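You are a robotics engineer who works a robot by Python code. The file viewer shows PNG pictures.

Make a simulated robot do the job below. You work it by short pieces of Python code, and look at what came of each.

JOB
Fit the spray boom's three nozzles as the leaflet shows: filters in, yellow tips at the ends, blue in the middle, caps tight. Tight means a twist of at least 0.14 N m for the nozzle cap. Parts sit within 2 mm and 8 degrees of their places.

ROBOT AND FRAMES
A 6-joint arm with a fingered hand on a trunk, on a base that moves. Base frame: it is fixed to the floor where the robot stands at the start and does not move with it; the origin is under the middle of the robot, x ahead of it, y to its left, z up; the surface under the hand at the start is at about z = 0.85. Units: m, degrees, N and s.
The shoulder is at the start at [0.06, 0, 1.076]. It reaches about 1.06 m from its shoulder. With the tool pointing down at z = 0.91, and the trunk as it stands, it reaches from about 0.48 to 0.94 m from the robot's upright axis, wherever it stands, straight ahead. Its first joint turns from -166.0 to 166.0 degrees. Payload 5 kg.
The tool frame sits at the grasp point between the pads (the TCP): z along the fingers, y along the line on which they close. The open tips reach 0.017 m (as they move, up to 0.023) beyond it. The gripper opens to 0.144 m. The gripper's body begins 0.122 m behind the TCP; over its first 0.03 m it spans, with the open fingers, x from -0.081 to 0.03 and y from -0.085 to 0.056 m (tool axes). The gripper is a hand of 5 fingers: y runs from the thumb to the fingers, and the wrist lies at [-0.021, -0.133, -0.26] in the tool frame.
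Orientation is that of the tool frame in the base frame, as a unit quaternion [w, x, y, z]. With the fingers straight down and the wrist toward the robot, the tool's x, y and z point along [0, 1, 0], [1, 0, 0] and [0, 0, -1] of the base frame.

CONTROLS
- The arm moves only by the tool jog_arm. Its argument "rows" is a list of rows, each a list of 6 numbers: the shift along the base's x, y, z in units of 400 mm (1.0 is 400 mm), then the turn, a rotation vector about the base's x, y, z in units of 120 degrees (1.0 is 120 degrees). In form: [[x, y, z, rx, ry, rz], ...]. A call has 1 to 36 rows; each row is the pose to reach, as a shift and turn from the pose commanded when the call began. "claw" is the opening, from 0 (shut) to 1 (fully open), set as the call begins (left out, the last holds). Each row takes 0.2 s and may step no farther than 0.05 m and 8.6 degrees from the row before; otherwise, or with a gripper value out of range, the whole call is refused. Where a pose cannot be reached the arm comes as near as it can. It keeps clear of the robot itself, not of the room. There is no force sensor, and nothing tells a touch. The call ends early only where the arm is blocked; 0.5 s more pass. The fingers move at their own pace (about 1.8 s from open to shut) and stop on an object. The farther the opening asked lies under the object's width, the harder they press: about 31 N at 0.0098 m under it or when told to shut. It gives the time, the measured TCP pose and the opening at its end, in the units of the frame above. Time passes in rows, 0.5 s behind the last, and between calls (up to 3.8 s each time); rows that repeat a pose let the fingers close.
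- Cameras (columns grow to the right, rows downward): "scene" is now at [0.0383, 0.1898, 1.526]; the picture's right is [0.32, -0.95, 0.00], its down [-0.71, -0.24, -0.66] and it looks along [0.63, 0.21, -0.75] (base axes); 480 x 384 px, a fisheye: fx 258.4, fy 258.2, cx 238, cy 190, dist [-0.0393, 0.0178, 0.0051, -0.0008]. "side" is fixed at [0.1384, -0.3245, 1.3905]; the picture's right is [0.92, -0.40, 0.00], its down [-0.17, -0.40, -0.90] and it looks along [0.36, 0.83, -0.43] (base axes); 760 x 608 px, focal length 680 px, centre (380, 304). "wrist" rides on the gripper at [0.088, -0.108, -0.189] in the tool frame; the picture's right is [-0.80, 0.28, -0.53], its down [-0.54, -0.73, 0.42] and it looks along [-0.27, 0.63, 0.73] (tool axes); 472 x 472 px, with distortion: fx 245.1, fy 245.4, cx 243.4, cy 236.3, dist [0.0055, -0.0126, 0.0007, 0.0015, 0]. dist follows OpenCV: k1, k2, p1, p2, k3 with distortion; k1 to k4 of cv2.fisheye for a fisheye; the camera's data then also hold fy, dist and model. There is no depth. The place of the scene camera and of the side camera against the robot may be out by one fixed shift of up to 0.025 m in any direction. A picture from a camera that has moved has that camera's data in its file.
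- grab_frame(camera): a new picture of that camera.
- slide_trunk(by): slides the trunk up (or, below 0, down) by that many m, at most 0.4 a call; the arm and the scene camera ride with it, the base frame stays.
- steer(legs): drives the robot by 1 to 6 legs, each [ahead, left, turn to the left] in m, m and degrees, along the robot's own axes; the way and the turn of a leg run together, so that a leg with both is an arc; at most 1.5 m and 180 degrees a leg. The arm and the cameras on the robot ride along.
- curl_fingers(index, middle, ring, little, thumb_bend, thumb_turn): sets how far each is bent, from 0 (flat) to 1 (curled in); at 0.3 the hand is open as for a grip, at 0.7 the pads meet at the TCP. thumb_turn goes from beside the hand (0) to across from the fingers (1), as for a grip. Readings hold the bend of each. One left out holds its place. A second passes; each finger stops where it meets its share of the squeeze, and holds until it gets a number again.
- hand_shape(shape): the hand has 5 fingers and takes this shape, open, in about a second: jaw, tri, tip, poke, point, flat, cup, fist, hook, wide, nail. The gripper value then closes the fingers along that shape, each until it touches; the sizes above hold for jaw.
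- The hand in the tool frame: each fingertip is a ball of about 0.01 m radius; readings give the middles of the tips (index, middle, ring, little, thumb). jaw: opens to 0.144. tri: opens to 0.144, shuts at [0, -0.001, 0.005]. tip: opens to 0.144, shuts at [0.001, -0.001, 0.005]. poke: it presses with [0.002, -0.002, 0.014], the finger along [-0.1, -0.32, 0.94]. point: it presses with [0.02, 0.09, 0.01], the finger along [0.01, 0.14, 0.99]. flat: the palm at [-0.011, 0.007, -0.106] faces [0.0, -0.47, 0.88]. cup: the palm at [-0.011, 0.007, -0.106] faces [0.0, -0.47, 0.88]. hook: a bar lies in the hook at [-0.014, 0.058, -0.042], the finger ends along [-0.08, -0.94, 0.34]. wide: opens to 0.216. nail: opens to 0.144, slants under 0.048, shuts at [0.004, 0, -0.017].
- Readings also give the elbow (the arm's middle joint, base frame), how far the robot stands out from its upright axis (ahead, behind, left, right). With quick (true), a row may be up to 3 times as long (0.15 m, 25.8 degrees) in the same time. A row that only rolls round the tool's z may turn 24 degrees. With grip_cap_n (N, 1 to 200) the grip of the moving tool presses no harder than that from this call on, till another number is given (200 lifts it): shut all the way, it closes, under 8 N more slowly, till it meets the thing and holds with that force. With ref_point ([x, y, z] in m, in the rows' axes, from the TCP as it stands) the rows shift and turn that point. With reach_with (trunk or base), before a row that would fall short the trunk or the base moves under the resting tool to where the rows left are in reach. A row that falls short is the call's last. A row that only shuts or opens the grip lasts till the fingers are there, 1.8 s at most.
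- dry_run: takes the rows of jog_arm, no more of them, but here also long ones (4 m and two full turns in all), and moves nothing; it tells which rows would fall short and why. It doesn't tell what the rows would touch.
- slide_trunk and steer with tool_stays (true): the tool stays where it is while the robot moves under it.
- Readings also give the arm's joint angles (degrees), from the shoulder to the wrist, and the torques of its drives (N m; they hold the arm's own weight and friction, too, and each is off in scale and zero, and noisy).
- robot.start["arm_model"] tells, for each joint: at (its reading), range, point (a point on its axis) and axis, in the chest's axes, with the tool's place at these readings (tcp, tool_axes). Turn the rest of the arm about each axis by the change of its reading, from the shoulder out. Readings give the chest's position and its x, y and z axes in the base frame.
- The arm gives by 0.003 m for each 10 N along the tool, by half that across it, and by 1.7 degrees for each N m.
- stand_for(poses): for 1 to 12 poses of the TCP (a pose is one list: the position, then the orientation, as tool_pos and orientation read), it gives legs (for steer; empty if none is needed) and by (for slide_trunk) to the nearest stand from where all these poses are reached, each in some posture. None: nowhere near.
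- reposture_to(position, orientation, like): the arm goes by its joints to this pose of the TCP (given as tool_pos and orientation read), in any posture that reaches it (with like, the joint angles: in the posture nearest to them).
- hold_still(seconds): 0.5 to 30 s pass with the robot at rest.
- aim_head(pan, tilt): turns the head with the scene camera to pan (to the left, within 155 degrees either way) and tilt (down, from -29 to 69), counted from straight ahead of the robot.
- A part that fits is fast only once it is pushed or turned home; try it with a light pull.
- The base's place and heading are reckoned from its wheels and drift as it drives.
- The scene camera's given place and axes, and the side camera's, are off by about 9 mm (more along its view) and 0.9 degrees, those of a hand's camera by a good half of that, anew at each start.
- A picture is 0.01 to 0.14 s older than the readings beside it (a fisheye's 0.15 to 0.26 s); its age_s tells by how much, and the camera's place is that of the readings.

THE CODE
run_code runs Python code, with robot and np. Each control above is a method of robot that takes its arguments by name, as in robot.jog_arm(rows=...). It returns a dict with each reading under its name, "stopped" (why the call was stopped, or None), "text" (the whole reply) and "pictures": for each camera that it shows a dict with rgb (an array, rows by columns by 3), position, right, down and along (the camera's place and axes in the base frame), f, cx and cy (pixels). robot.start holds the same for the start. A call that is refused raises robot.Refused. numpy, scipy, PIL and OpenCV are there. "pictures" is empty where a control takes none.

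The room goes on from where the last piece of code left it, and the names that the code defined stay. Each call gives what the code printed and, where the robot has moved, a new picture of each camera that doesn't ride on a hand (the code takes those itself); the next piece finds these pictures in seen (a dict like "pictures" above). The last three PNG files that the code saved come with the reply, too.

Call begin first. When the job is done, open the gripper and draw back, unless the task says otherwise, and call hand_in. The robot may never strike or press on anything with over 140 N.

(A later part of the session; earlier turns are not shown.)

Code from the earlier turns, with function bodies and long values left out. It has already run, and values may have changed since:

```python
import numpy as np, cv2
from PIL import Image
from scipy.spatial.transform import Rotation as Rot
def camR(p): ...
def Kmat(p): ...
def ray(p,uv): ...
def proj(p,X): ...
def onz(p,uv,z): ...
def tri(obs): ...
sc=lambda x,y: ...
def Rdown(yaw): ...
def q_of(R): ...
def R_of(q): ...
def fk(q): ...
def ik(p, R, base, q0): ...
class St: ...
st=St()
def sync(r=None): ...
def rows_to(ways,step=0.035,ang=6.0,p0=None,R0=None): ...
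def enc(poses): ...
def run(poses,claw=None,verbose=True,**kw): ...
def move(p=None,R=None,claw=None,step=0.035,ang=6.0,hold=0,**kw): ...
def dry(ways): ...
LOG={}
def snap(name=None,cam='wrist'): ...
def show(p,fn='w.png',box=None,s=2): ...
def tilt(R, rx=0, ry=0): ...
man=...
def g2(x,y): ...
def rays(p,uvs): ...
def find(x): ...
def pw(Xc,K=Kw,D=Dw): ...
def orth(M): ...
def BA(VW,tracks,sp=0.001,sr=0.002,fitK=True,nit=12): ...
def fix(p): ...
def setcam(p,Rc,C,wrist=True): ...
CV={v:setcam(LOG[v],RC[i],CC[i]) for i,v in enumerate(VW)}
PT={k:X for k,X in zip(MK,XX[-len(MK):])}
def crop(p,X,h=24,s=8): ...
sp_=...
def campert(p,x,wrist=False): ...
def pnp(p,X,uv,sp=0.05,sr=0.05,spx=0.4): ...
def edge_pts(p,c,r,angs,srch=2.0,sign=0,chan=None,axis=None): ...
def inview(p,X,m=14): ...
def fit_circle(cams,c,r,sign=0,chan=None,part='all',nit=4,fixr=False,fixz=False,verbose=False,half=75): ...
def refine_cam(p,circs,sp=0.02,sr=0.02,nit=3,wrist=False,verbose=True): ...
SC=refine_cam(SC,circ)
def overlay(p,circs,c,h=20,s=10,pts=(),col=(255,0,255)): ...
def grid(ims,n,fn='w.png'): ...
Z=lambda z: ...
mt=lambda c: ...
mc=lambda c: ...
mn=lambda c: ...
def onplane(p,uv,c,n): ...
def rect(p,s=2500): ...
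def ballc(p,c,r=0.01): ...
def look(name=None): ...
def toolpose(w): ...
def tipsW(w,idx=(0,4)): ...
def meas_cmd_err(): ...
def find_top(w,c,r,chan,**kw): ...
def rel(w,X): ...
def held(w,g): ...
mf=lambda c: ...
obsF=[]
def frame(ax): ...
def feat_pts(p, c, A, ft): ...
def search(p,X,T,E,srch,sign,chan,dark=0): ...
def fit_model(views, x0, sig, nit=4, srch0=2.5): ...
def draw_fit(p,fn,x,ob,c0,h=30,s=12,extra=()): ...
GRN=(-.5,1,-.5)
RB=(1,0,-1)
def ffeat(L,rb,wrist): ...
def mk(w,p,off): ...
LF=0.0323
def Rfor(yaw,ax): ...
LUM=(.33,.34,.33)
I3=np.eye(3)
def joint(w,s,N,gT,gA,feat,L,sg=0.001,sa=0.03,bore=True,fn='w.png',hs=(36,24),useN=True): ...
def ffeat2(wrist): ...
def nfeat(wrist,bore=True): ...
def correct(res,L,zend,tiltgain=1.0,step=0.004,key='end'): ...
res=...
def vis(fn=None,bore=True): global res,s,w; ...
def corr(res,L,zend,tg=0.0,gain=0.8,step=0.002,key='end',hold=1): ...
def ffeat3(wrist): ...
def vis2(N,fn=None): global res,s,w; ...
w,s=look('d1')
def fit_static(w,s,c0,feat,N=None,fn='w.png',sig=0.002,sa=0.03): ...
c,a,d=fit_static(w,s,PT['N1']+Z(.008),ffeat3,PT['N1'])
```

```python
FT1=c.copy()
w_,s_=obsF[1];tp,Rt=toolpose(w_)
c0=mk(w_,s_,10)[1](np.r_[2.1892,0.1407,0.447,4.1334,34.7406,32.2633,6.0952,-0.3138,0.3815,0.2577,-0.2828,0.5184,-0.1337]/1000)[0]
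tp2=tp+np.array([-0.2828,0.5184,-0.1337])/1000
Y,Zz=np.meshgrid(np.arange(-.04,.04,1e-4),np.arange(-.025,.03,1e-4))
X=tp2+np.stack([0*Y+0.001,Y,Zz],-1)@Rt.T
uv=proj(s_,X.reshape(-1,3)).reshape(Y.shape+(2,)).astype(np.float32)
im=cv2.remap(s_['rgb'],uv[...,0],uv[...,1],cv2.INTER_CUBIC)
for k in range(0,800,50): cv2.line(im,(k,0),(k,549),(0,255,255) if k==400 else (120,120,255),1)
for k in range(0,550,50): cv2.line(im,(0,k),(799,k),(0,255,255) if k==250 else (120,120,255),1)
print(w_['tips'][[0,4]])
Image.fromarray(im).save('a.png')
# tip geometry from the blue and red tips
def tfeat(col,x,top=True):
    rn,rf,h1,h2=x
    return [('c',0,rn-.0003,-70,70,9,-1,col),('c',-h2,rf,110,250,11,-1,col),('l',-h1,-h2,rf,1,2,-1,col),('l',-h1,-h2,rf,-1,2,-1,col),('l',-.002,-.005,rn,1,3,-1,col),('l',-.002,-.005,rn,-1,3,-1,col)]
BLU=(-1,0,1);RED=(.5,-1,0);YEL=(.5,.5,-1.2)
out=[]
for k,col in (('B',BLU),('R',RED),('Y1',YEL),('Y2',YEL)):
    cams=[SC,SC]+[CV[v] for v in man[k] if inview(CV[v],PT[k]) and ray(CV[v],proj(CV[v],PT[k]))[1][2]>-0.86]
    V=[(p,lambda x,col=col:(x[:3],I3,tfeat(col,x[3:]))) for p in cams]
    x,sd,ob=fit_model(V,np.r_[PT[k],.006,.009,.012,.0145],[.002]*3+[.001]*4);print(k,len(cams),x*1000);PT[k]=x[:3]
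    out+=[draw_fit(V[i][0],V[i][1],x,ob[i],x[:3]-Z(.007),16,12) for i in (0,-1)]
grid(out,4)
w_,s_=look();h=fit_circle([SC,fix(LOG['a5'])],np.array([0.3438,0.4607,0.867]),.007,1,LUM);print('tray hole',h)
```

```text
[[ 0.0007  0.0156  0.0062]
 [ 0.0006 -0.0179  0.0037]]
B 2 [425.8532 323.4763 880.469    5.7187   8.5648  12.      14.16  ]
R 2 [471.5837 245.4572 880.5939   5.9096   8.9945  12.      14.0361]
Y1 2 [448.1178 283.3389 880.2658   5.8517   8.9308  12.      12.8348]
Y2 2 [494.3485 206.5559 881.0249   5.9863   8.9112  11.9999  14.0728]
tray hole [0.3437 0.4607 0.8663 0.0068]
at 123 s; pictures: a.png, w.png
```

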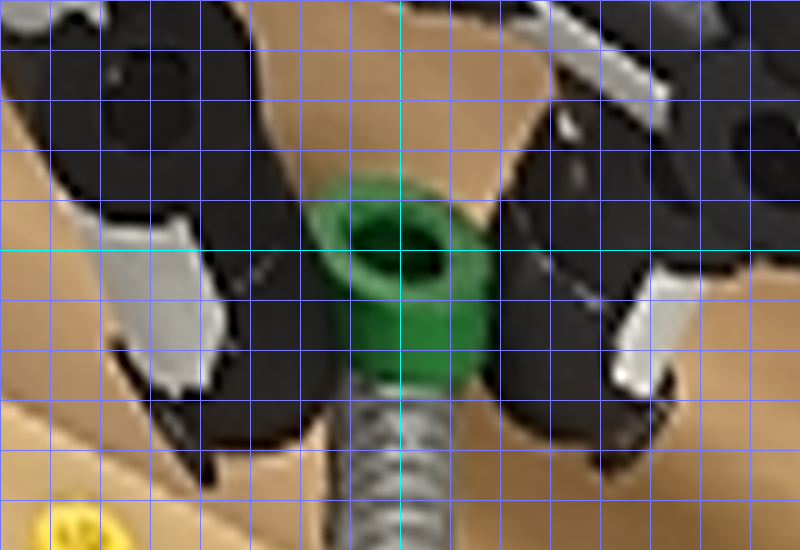

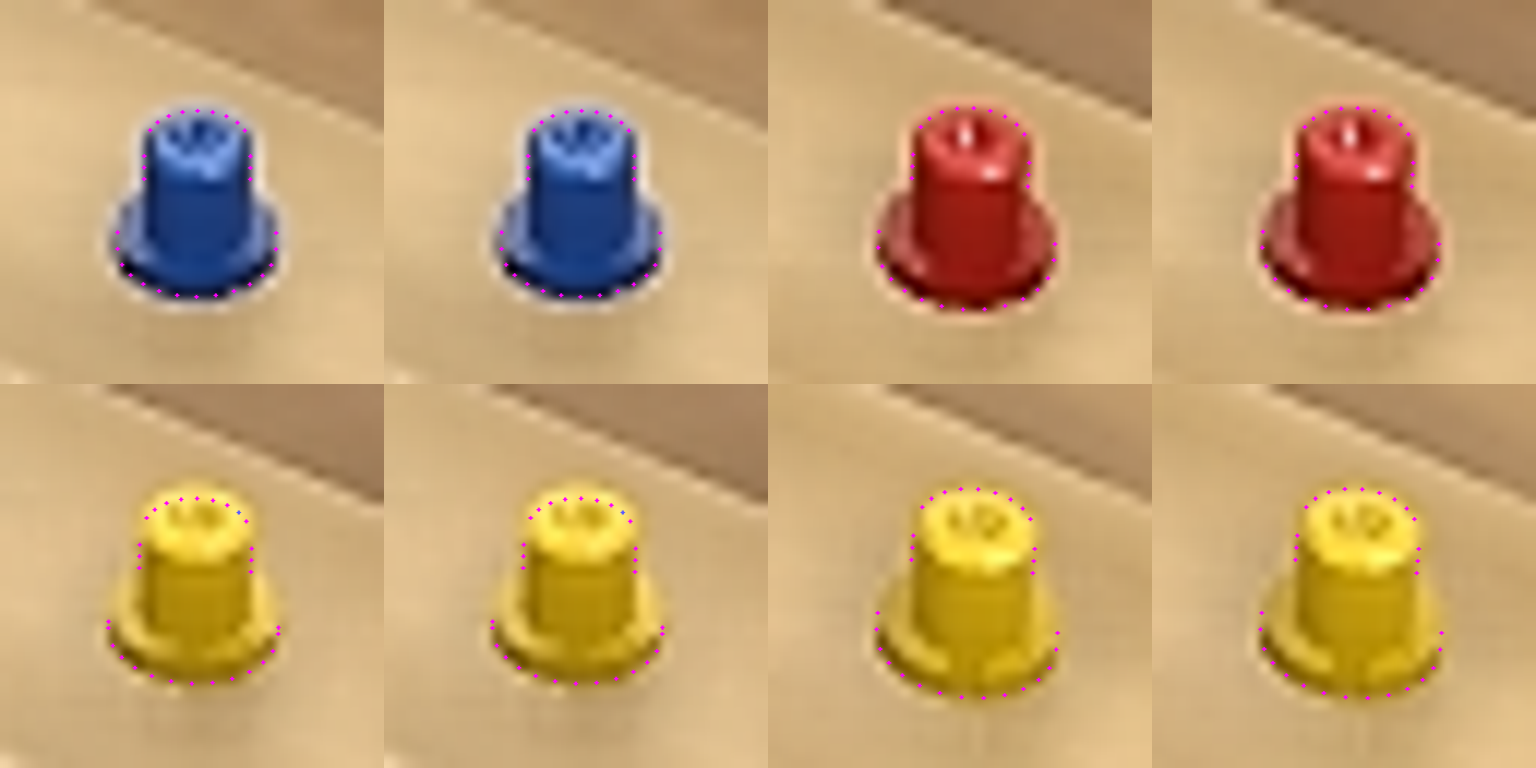

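```python
ZT=0.8663
for k in ('B','Y1','R','Y2'): PT[k]=np.r_[tri([(CV[v],uv) for v,uv in man[k].items()]+[(SC,sp_[k])]*2)[0][:2],0.8805]
def tipfeat(col):
    def f(wrist):
        if wrist: return [('c',0,.0057,-60,60,7,-1,col),('c',-.014,.009,110,220,9,-1,col),('c',-.0118,.009,50,110,4,-1,col),('c',0,.0057,130,230,7,-1,LUM)]
        return [('c',0,.0057,-60,60,7,-1,col),('c',-.014,.009,110,250,11,-1,col),('l',-.002,-.005,.006,1,3,-1,col),('l',-.002,-.005,.006,-1,3,-1,col),('c',0,.0057,130,230,7,-1,LUM)]
    return f
move([0.43,0.70,1.04],Rdown(15),verbose=False)
move(PT['Y1']+Z(0.16),Rdown(10),claw=0.17,verbose=False)
move(PT['Y1']+Z(0.03),step=0.02,hold=2)
w,s=look('e1')
c,a,d=fit_static(w,s,PT['Y1'],tipfeat(YEL),sa=0.003,sig=0.001);print((c-PT['Y1'])*1000,np.degrees(a),d*1000,rel(w,c-d)*1000,st.last['fingertips'][0],st.last['fingertips'][4])
```

```text
at [0.4489 0.2834 0.9118] err mm [ 0.1 -0.2  1.3] deg [-0.06 -0.25 -0.1 ] w 0.0242 q [34.2, 0.0, 0.0, 120.4, 23.7, 33.7, -58.6]
[-0.5214 -0.2128  0.685 ] [-0.0345  0.0203] [-0.2844  0.3943 -0.2204] [-0.1442 -1.0853 30.5206] [-0.0004, 0.0219, 0.0052] [-0.0001, -0.023, 0.0041]
at 131 s; pictures: scene, side, w.png
```

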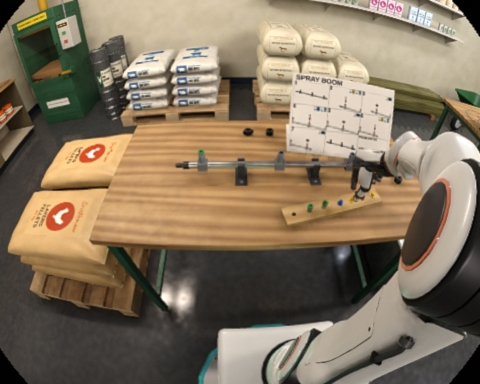

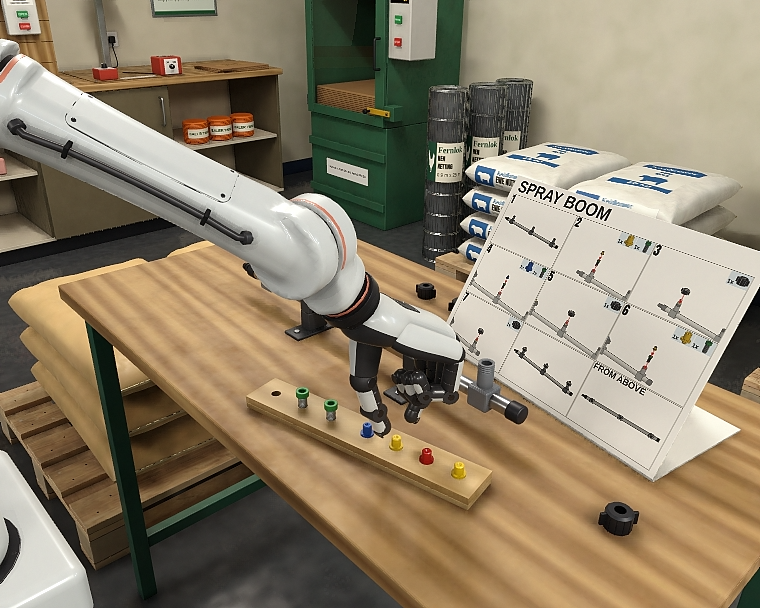

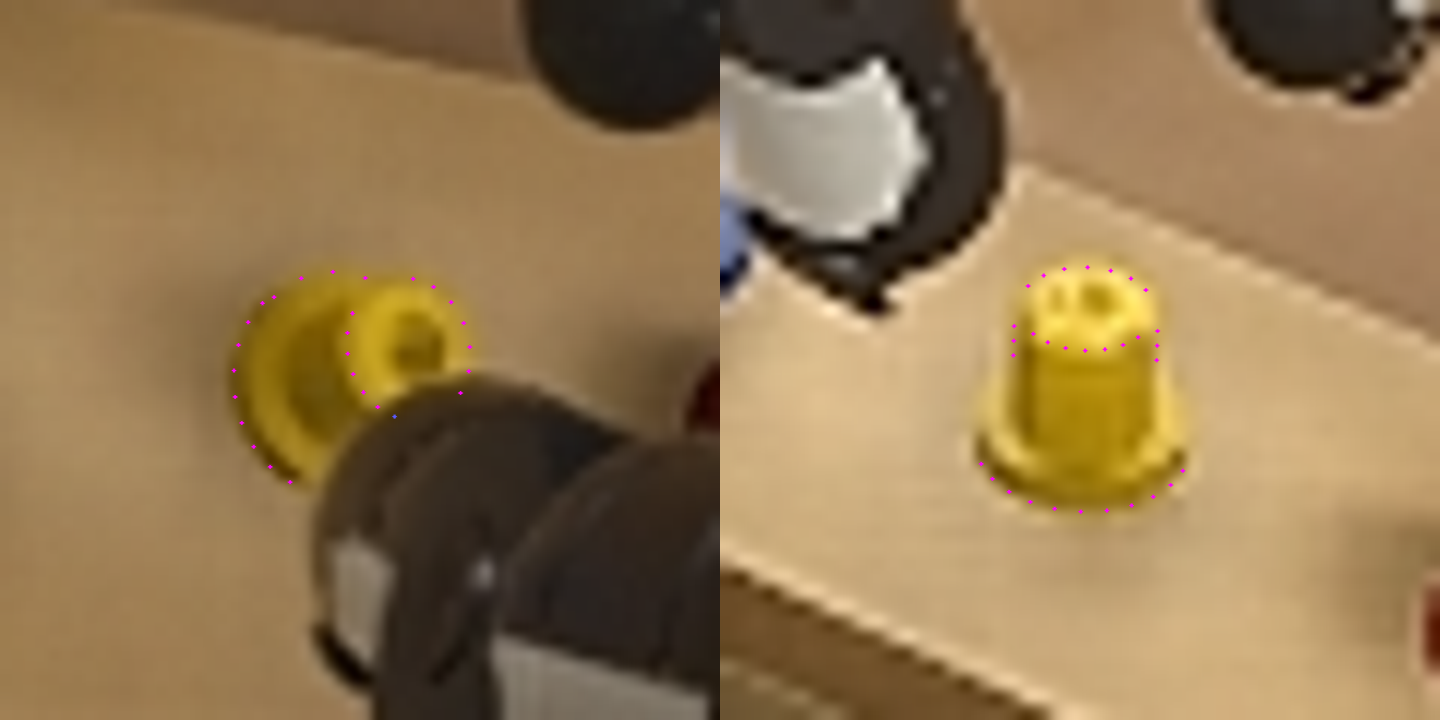

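```python
PT['Y1']=np.r_[c[:2],0.881]
def center_on(P,feat,gxy,ztcp,gain=0.8,step=0.004,fn=None):
    global w,s
    w,s=look();c,a,d=fit_static(w,s,P,feat,sa=0.003,sig=0.0003,fn=fn);e=rel(w,c-d);tp,Rt=toolpose(w)
    print('rel',(e*1000).round(2),'tcp z',round(tp[2]+d[2],4),st.last['fingertips'][0],st.last['fingertips'][4])
    if ztcp is not None:
        dv=st.R.apply([e[0]-gxy[0],e[1]-gxy[1],0])*gain;dv[2]=ztcp-(tp[2]+d[2]);move(st.p+dv,step=step,hold=1)
    return e
GXY=(0.0012,0.0)
center_on(PT['Y1'],tipfeat(YEL),GXY,0.893)
center_on(PT['Y1'],tipfeat(YEL),GXY,0.887,step=0.002)
center_on(PT['Y1'],tipfeat(YEL),GXY,0.885,step=0.002)
center_on(PT['Y1'],tipfeat(YEL),GXY,None,fn='w.png');print(st.last['joint torques'])
```

```text
rel [-0.15 -1.08 30.53] tcp z 0.9117 [-0.0004, 0.0219, 0.0052] [-0.0001, -0.023, 0.0041]
at [0.4485 0.2816 0.8918] err mm [ 0.4 -0.8  0. ] deg [ 0.01 -0.16 -0.1 ] w 0.0242 q [34.7, 1.5, 0.0, 121.9, 27.8, 31.2, -62.0]
rel [ 2.1   0.77 10.39] tcp z 0.8914 [-0.0004, 0.0219, 0.0052] [-0.0001, -0.023, 0.0041]
at [0.4478 0.2832 0.8864] err mm [-0.8 -0.  -1. ] deg [-0.06 -0.25 -0.1 ] w 0.0242 q [34.5, 1.7, 0.0, 122.3, 28.7, 30.4, -62.4]
rel [0.95 0.9  5.93] tcp z 0.8869 [-0.0004, 0.0219, 0.0052] [-0.0001, -0.023, 0.0041]
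at [0.4492 0.2827 0.8862] err mm [-0.1 -0.4  0.8] deg [-0.07 -0.09 -0.1 ] w 0.0259 q [34.3, 2.1, 0.0, 122.1, 28.6, 30.3, -62.2]
rel [ 0.11 -0.09  5.06] tcp z 0.8862 [0.0001, 0.0218, 0.0048] [0.0003, -0.0242, 0.004]
[-1.44, -14.85, 0.66, -12.83, 0.44, -0.88, 0.0]
at 134 s; pictures: scene, side, w.png
```

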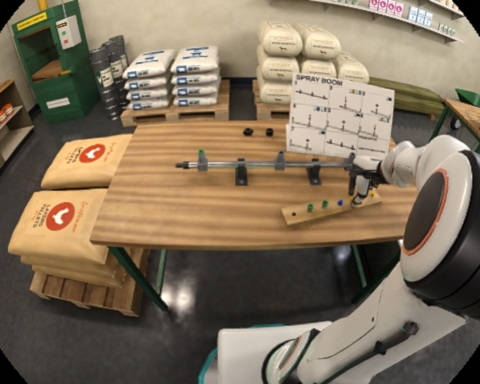

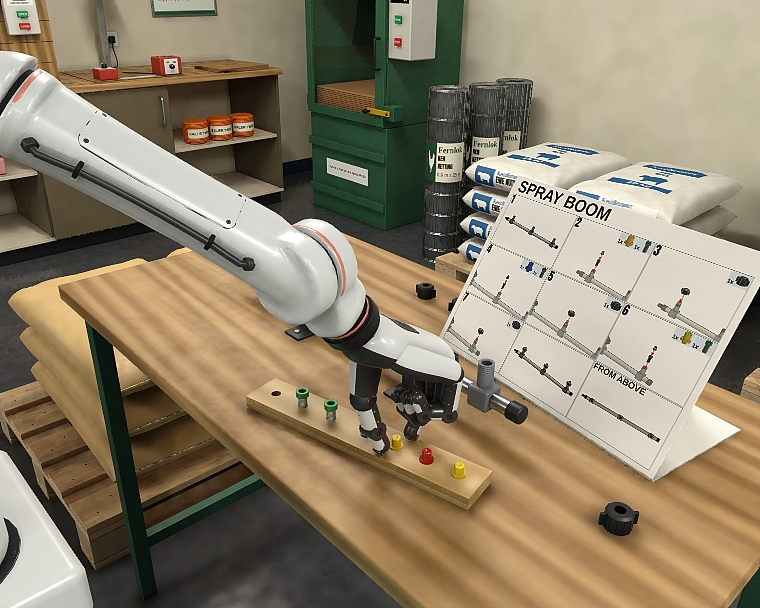

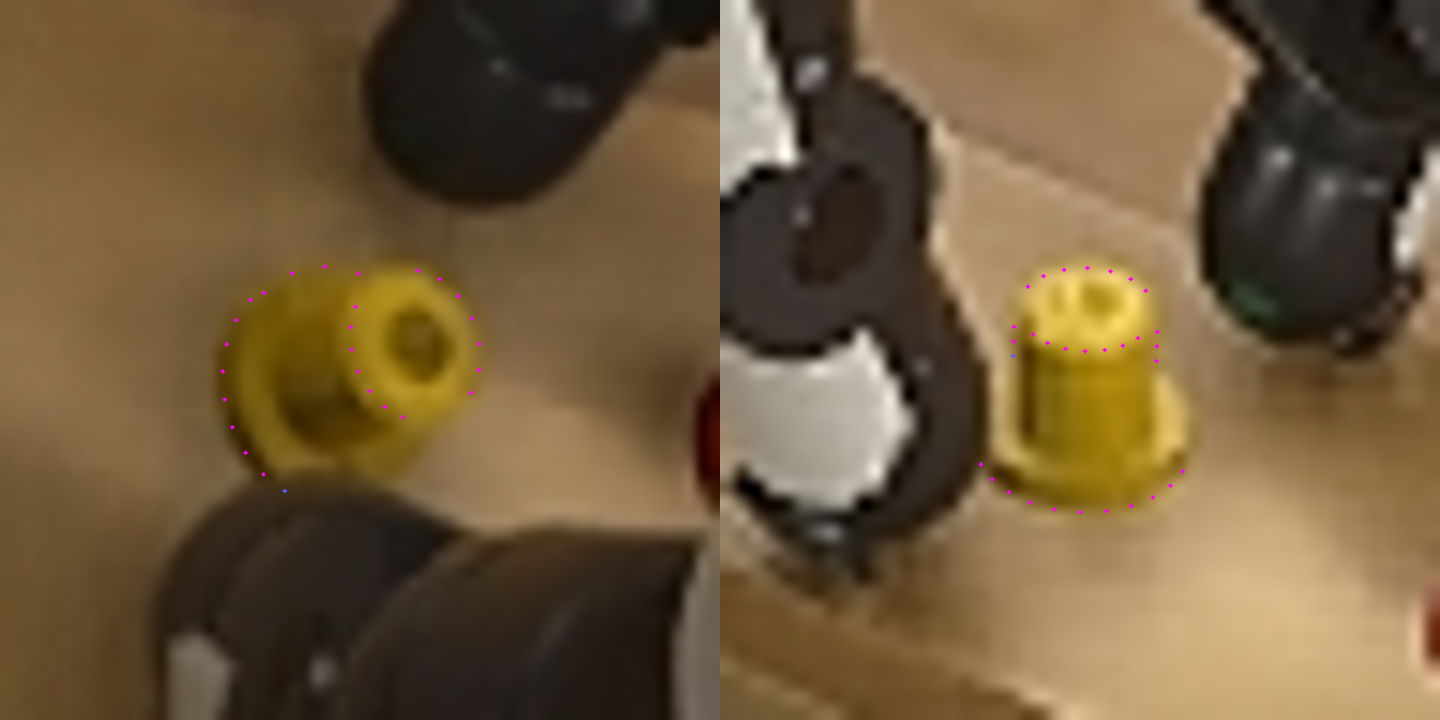

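```python
move(st.p+st.R.apply([-0.0009,0,0])+Z(0.0004),hold=1)
center_on(PT['Y1'],tipfeat(YEL),GXY,None)
r=move(claw=0.045,hold=4,grip_cap_n=14);print(r['fingertips'][0],r['fingertips'][4],r['joint torques'])
w,s=look('e2')
c,a,d=fit_static(w,s,PT['Y1'],tipfeat(YEL),sa=0.05,sig=0.001);print((c-PT['Y1'])*1000,np.degrees(a),d*1000,rel(w,c-d)*1000)
```

```text
at [0.4483 0.282  0.886 ] err mm [-1.2 -0.3  0.2] deg [-0.07 -0.09 -0.1 ] w 0.025 q [34.4, 1.9, 0.0, 122.2, 28.6, 30.3, -62.3]
rel [0.44 0.19 4.92] tcp z 0.8861 [0.0001, 0.0218, 0.0048] [-0.0002, -0.0225, 0.0036]
at [0.4487 0.2816 0.886 ] err mm [-0.8 -0.7  0.2] deg [-0.06 -0.25 -0.1 ] w 0.0076 q [34.5, 2.0, 0.0, 122.2, 29.0, 30.2, -62.7]
[0.0023, 0.0128, 0.0065] [0.0001, -0.0152, 0.0034] [-0.78, -16.37, 0.33, -13.3, 0.68, -0.82, 0.12]
[ 0.3424 -0.0867  1.0424] [1.992  1.7869] [0.4933 0.2009 0.1587] [ 1.6509 -0.1468  3.4919]
at 136 s; pictures: scene, side, w.png
```

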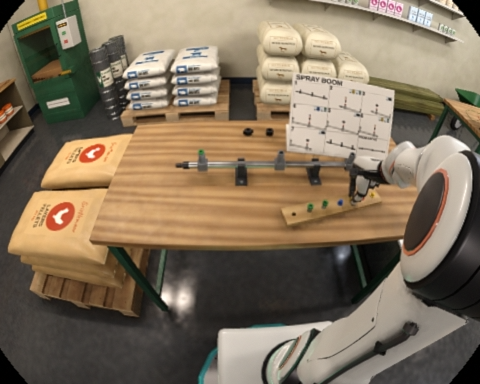

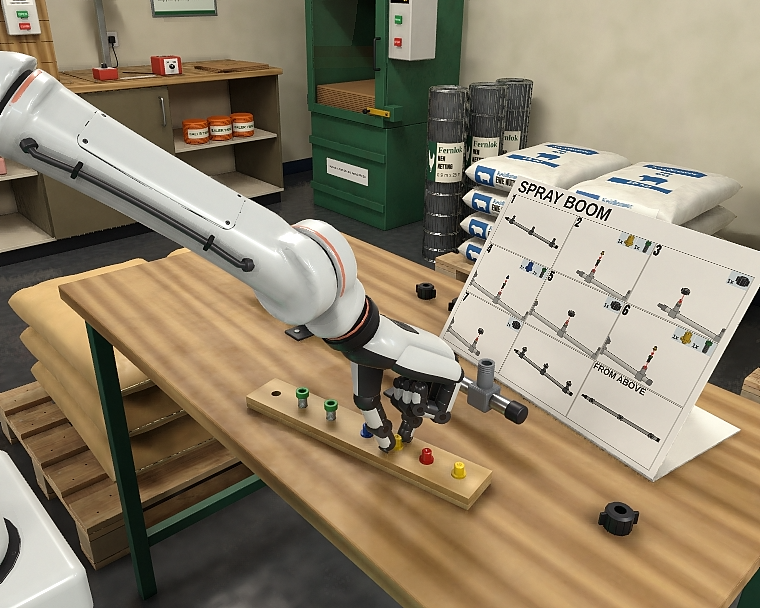

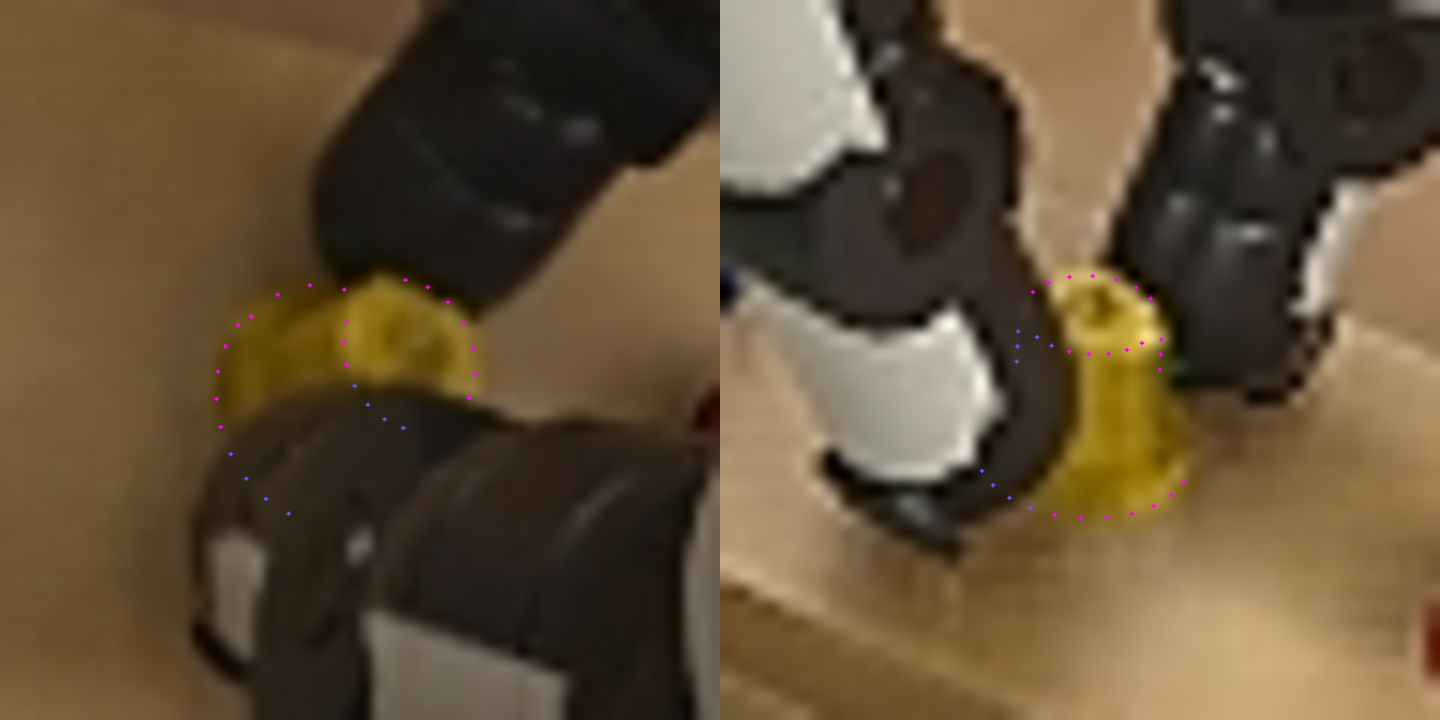

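```python
r=move(st.p+Z(0.0035),step=0.001,hold=3);print(r['fingertips'][0],r['fingertips'][4])
w,s=look('e3')
grid([overlay(p,[],PT['Y1']-Z(.005),h,720//(2*h)) for p,h in ((w,30),(s,24))],2)
```

```text
at [0.4486 0.2815 0.8884] err mm [-0.9 -0.8 -0.9] deg [-0.06 -0.25 -0.1 ] w 0.0064 q [34.5, 1.7, 0.0, 122.1, 28.4, 30.7, -62.3]
[0.0017, 0.0132, 0.0064] [0.001, -0.0147, 0.0039]
at 138 s; pictures: scene, side, w.png
```

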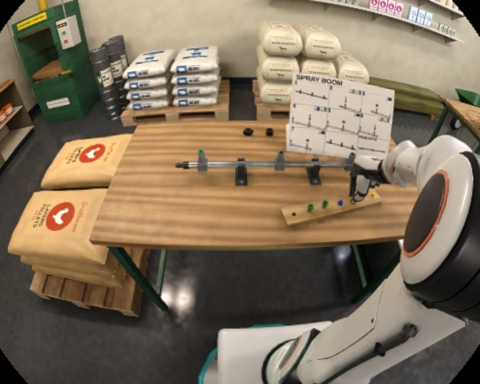

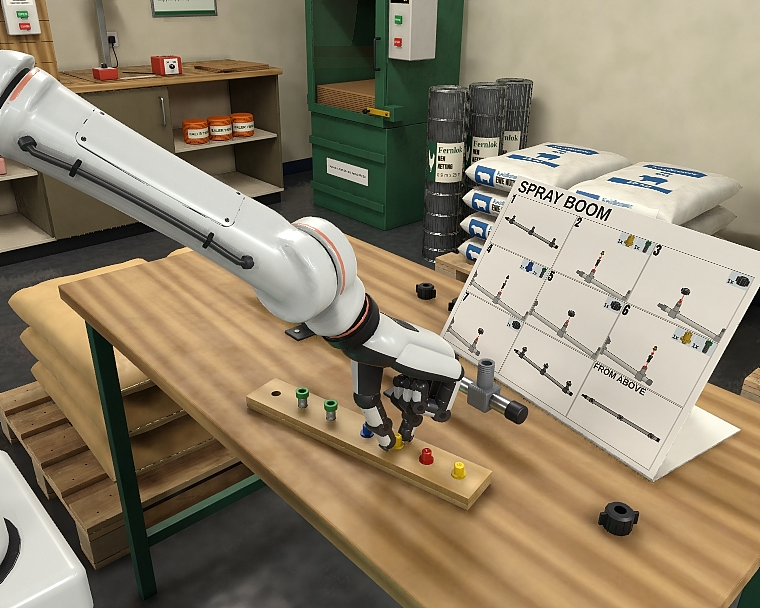

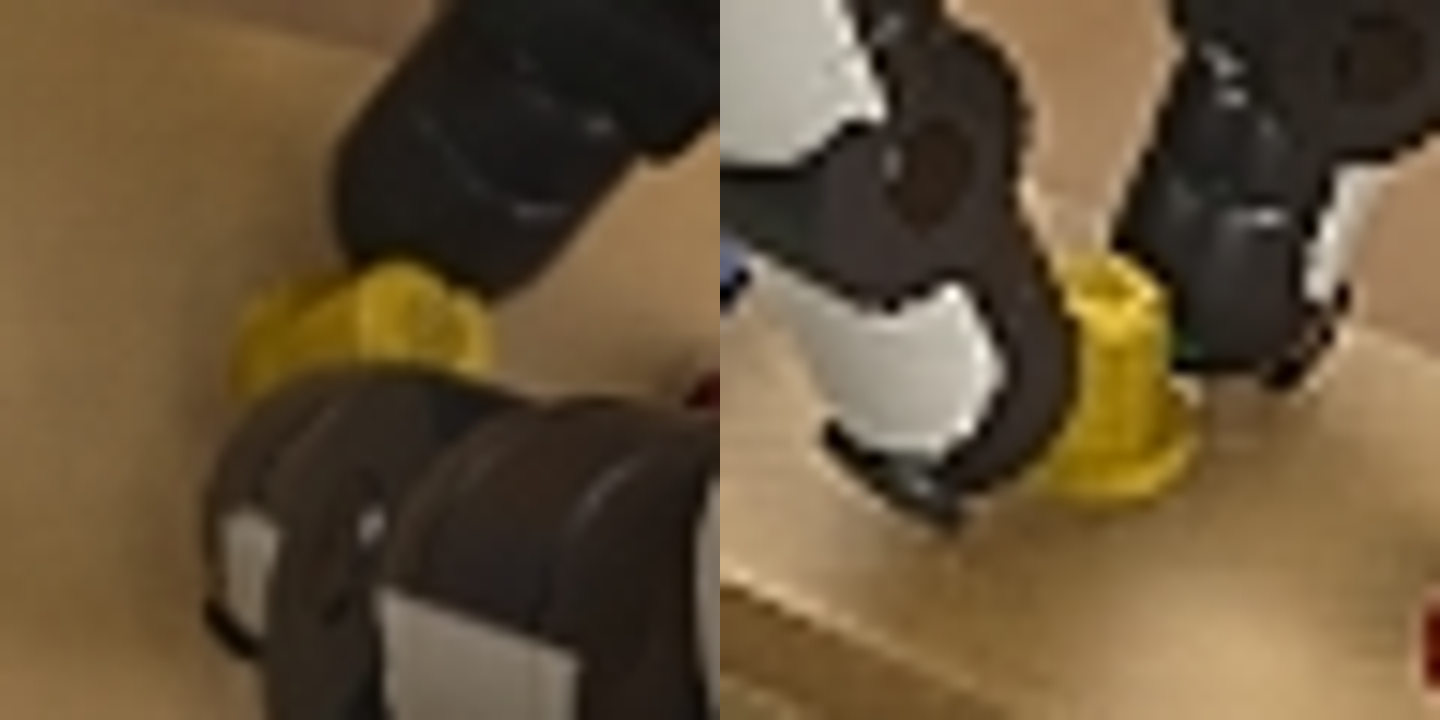

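```python
r=move(st.p+Z(0.006),step=0.0015,hold=2);print(r['fingertips'][0],r['fingertips'][4])
w1,s1=look('e4')
st.last=r=robot.hold_still(seconds=6);print(r['grip_width'],r['fingertips'][0],r['fingertips'][4])
w,s=look('e5')
grid([overlay(p,[],PT['Y1']+Z(.002),h,720//(2*h)) for p,h in ((w1,30),(s1,24),(w,30),(s,24))],2)
```

```text
at [0.4501 0.2826 0.894 ] err mm [ 0.6  0.3 -1.3] deg [-0.06 -0.25 -0.1 ] w 0.0088 q [34.5, 1.4, 0.0, 121.6, 27.2, 31.5, -61.4]
[0.0011, 0.014, 0.0063] [0.001, -0.0161, 0.0047]
0.0073 [0.0014, 0.0135, 0.0062] [-0.0002, -0.0168, 0.0044]
at 146 s; pictures: scene, side, w.png
```

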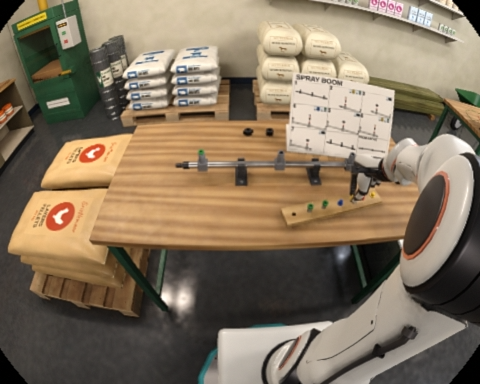

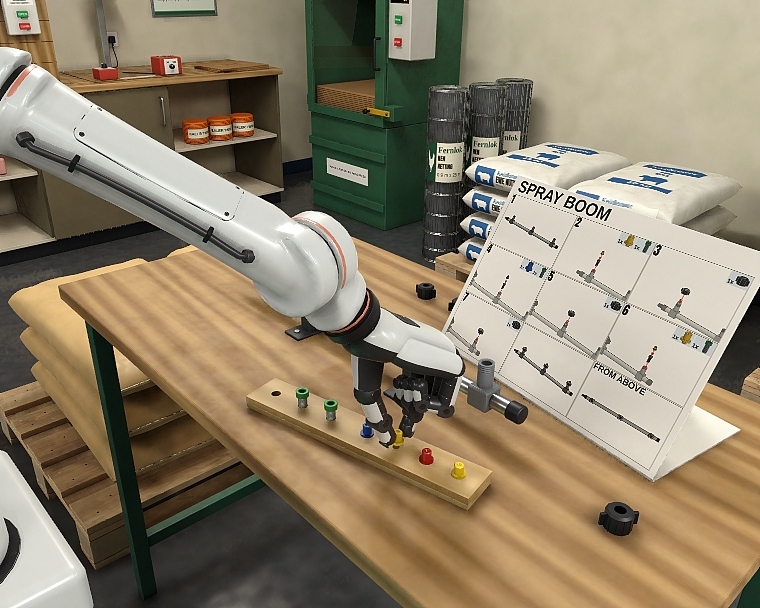

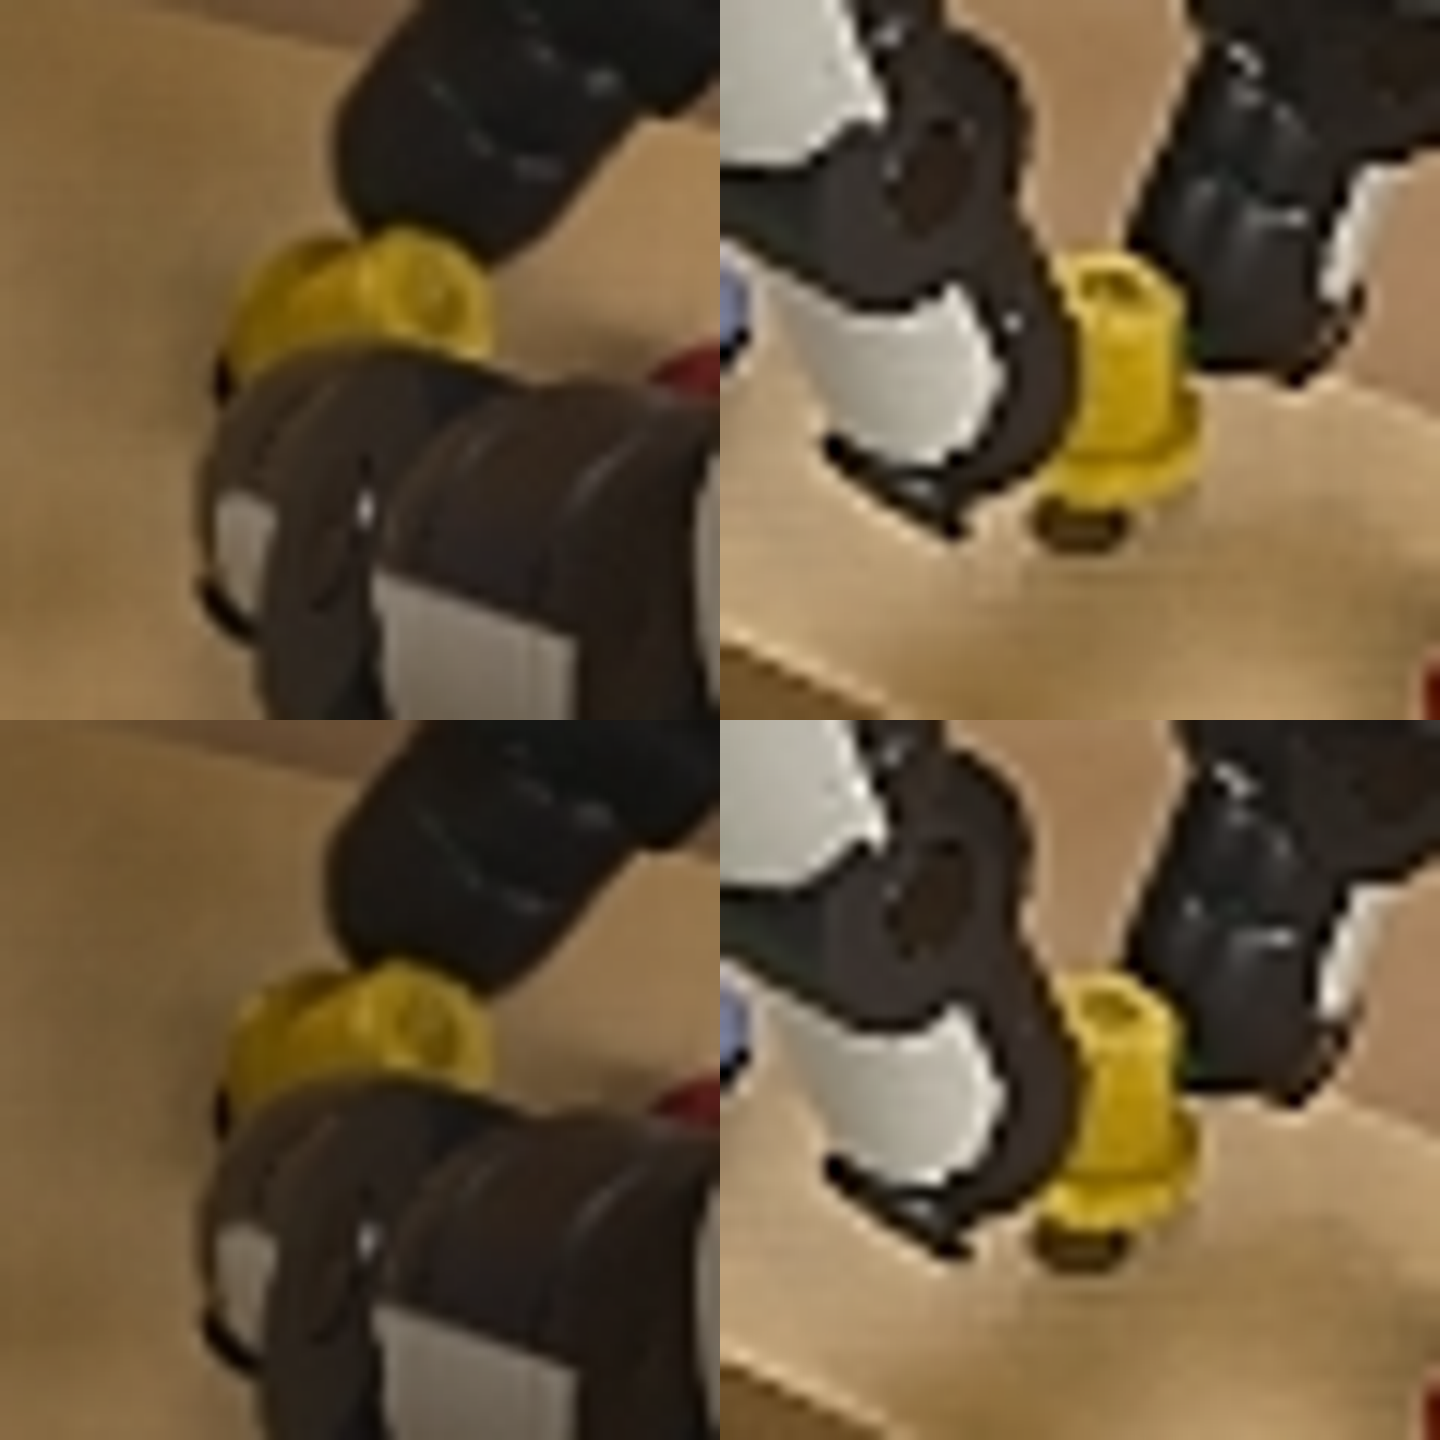

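```python
move(st.p*[1,1,0]+Z(1.02),step=0.015,verbose=False)
LT=0.0185
gT=np.array([0.0015,0,0.0045]);gA=np.array([0,0,-1.])
R1=Rdown(-3)
move(FT1+Z(0.06)-R1.apply(gT-LT*gA),R1,step=0.02,ang=4,verbose=False)
move(FT1+Z(0.014)-R1.apply(gT-LT*gA),R1,step=0.008,hold=2)
w,s=look('f1')
grid([overlay(p,[],FT1+Z(.014),h,720//(2*h)) for p,h in ((w,30),(s,20))],2)
```

```text
at [0.4312 0.7759 0.9935] err mm [ 1.7  0.4 -0.7] deg [0.08 0.08 0.08] w 0.0073 q [-29.0, 17.8, 0.0, 86.3, -51.9, 65.0, 47.5]
at 156 s; pictures: scene, side, w.png
```

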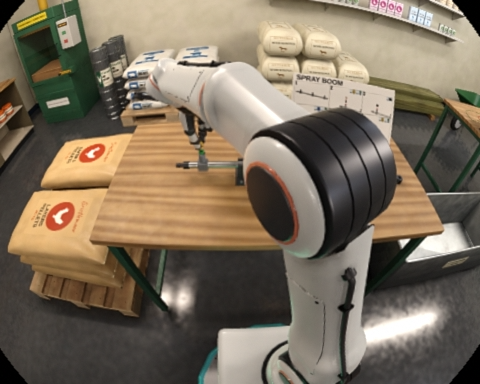

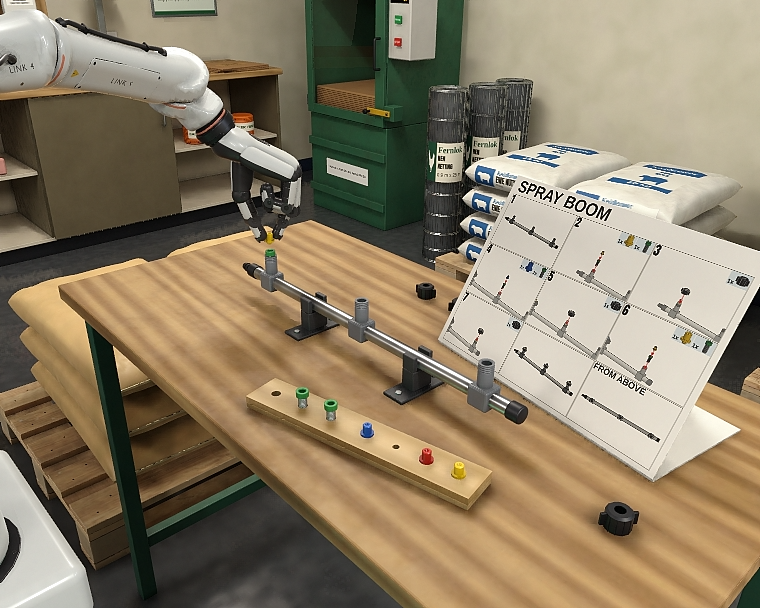

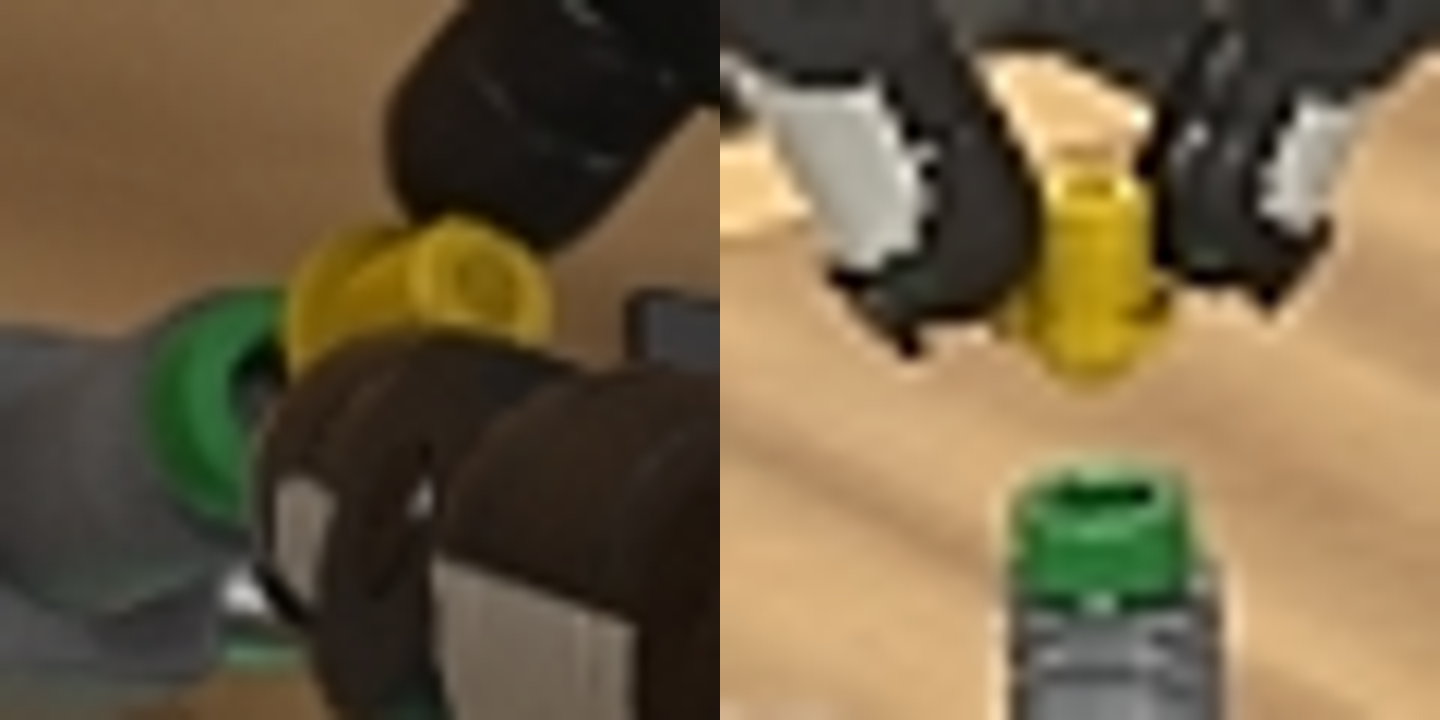

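```python
def joint(w,s,N,gT,gA,feat,L,tfeat_,sg=0.001,sa=0.03,fn='w.png',hs=(30,20),srch=2.0):
    tp,Rt=toolpose(w)
    def part(x,wr): return tp+Rt@x[:3]+(0 if wr else x[5:8]),frame(Rt@np.array([x[3],x[4],-1.])),feat(wr)
    V=[(w,lambda x:part(x,True)),(s,lambda x:part(x,False)),(w,lambda x:(N-x[5:8],I3,tfeat_(True))),(s,lambda x:(N+x[8:11],I3,tfeat_(False)))]
    x,sd,ob=fit_model(V,np.r_[gT,gA[:2]/-gA[2],np.zeros(6)],[sg]*3+[sa,sa]+[.0008]*3+[.0002]*3,srch0=srch)
    c,A,_=part(x,False);a=A[:,2];Nn=N+x[8:11]
    res=dict(gT=x[:3],gA=np.array([x[3],x[4],-1.])/np.linalg.norm([x[3],x[4],1]),top=c-Nn,end=c-L*a-Nn,axis=a,d=x[5:8])
    print('gT',(x[:3]*1000).round(2),'gA',x[3:5].round(3),'d',(x[5:8]*1000).round(2),'| top',(res['top']*1000).round(2),'end',(res['end']*1000).round(2),'tilt',np.degrees(a[:2]).round(1))
    if fn:
        ims=[]
        for i,h in zip((0,1),hs):
            c0=(c+N)/2;im=draw_fit(V[i][0],V[i][1],x,ob[i],c0,h,720//(2*h))
            im2=draw_fit(V[i+2][0],V[i+2][1],x,ob[i+2],c0,h,720//(2*h));base_=overlay(V[i][0],[],c0,h,720//(2*h));m=(im2!=base_).any(2);im[m]=im2[m]
            ims.append(im)
        grid(ims,2,fn)
    return res
LT=0.019
def heldtip(col,spigot=True):
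    def f(wrist):
        if wrist: return [('c',0,.0057,-30,55,7,-1,col),('c',-.014,.009,110,165,7,-1,col),('c',-.0118,.009,70,110,4,-1,col),('c',0,.0057,100,185,7,-1,LUM),('c',-.0005,.0027,0,330,12,1,LUM)]
        f=[('c',0,.0057,-50,50,5,-1,col),('c',0,.0057,130,230,7,-1,LUM),('c',-.014,.009,105,135,4,-1,col),('c',-.014,.009,225,255,4,-1,col)]
        if spigot: f+=[('c',-LT,.0038,110,250,9,-1,col),('l',-.0175,-.0185,.004,1,2,-1,col),('l',-.0175,-.0185,.004,-1,2,-1,col)]
        else: f+=[('c',-.014,.009,145,215,6,-1,col)]
        return f
    return f
def seatedF(hole=True):
    def f(wrist):
        if wrist: return [('c',-.008,.009,100,230,11,-1,GRN),('l',-.001,-.007,.009,1,3,-1,GRN),('l',-.010,-.028,.0105,1,8,1,RB,0)]+([('c',0,.0049,110,190,7,1,LUM),('c',0,.009,70,100,3,-1,GRN)] if hole else [])
        return [('l',-.002,-.007,.009,1,4,1,LUM),('l',-.002,-.007,.009,-1,4,1,LUM),('c',-.008,.009,130,230,7,-1,GRN)]+([('c',0,.0049,0,330,12,1,LUM)] if hole else [])
    return f
res=joint(w,s,FT1,gT,gA,heldtip(YEL),LT,seatedF(),sa=0.05)
```

```text
gT [1.71 0.31 4.29] gA [0.023 0.058] d [-1.09 -0.   -0.47] | top [ 0.43  0.74 31.97] end [-0.71  0.36 13.01] tilt [3.4 1.1]
at 156 s; pictures: w.png
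```

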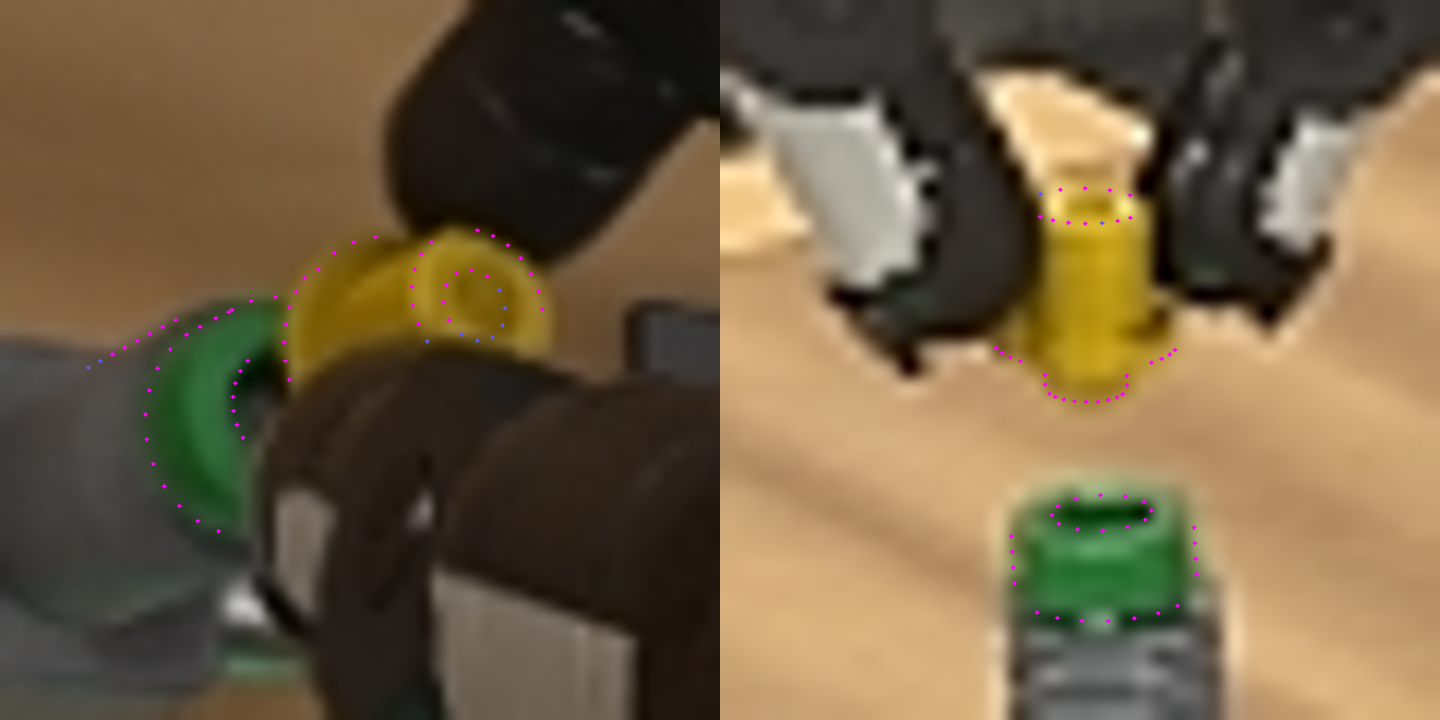

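```python
def visT(N,col,fn=None,spigot=True,hole=True,sa=0.02):
    global w,s,res
    w,s=look();res=joint(w,s,N,res['gT'],res['gA'],heldtip(col,spigot),LT,seatedF(hole),sa=sa,fn=fn);return res
corr(res,LT,0.006,0.8,0.8,step=0.003);visT(FT1,YEL,hole=True)
for i in range(5):
    corr(res,LT,0.0018,0,0.7);visT(FT1,YEL,'a.png',hole=False)
    if np.linalg.norm(res['end'][:2])<0.0006 and res['end'][2]<0.0025: break
```

```text
at [0.4279 0.7757 0.9857] err mm [-1.   0.9 -1.5] deg [-0.19 -0.2   0.24] w 0.0073 q [-29.9, 16.1, 0.0, 90.6, -55.0, 60.9, 53.9]
gT [1.85 0.25 3.9 ] gA [0.031 0.065] d [-0.21 -0.09  0.26] | top [-0.96  0.38 24.44] end [-1.25  0.1   5.44] tilt [0.9 0.9]
at [0.4297 0.7732 0.9839] err mm [-0.1 -1.5  0.4] deg [-0.1  -0.12  0.08] w 0.0073 q [-29.7, 16.1, 0.0, 91.0, -55.0, 60.5, 54.1]
gT [1.98 0.24 3.84] gA [0.028 0.069] d [-1.11  0.7  -0.79] | top [-0.23 -1.26 21.77] end [-0.6  -1.51  2.78] tilt [1.1 0.8]
at [0.4294 0.7752 0.9817] err mm [-0.8 -0.6 -0.9] deg [-0.1  -0.12  0.08] w 0.0073 q [-29.8, 16.4, 0.0, 90.9, -55.1, 60.5, 54.3]
gT [1.89 0.24 3.79] gA [0.03  0.078] d [-0.3   0.14 -0.47] | top [-0.21  0.33 20.59] end [-0.77  0.08  1.6 ] tilt [1.7 0.8]
at [0.43   0.7757 0.9802] err mm [-0.8 -0.  -2.6] deg [-0.1  -0.12  0.08] w 0.0073 q [-29.7, 16.4, 0.0, 90.8, -55.0, 60.4, 54.2]
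gT [2.03 0.3  3.6 ] gA [0.029 0.086] d [-0.05 -0.08 -0.  ] | top [ 1.22 -0.01 20.46] end [ 0.5  -0.25  1.48] tilt [2.2 0.7]
at 159 s; pictures: scene, side, a.png
```

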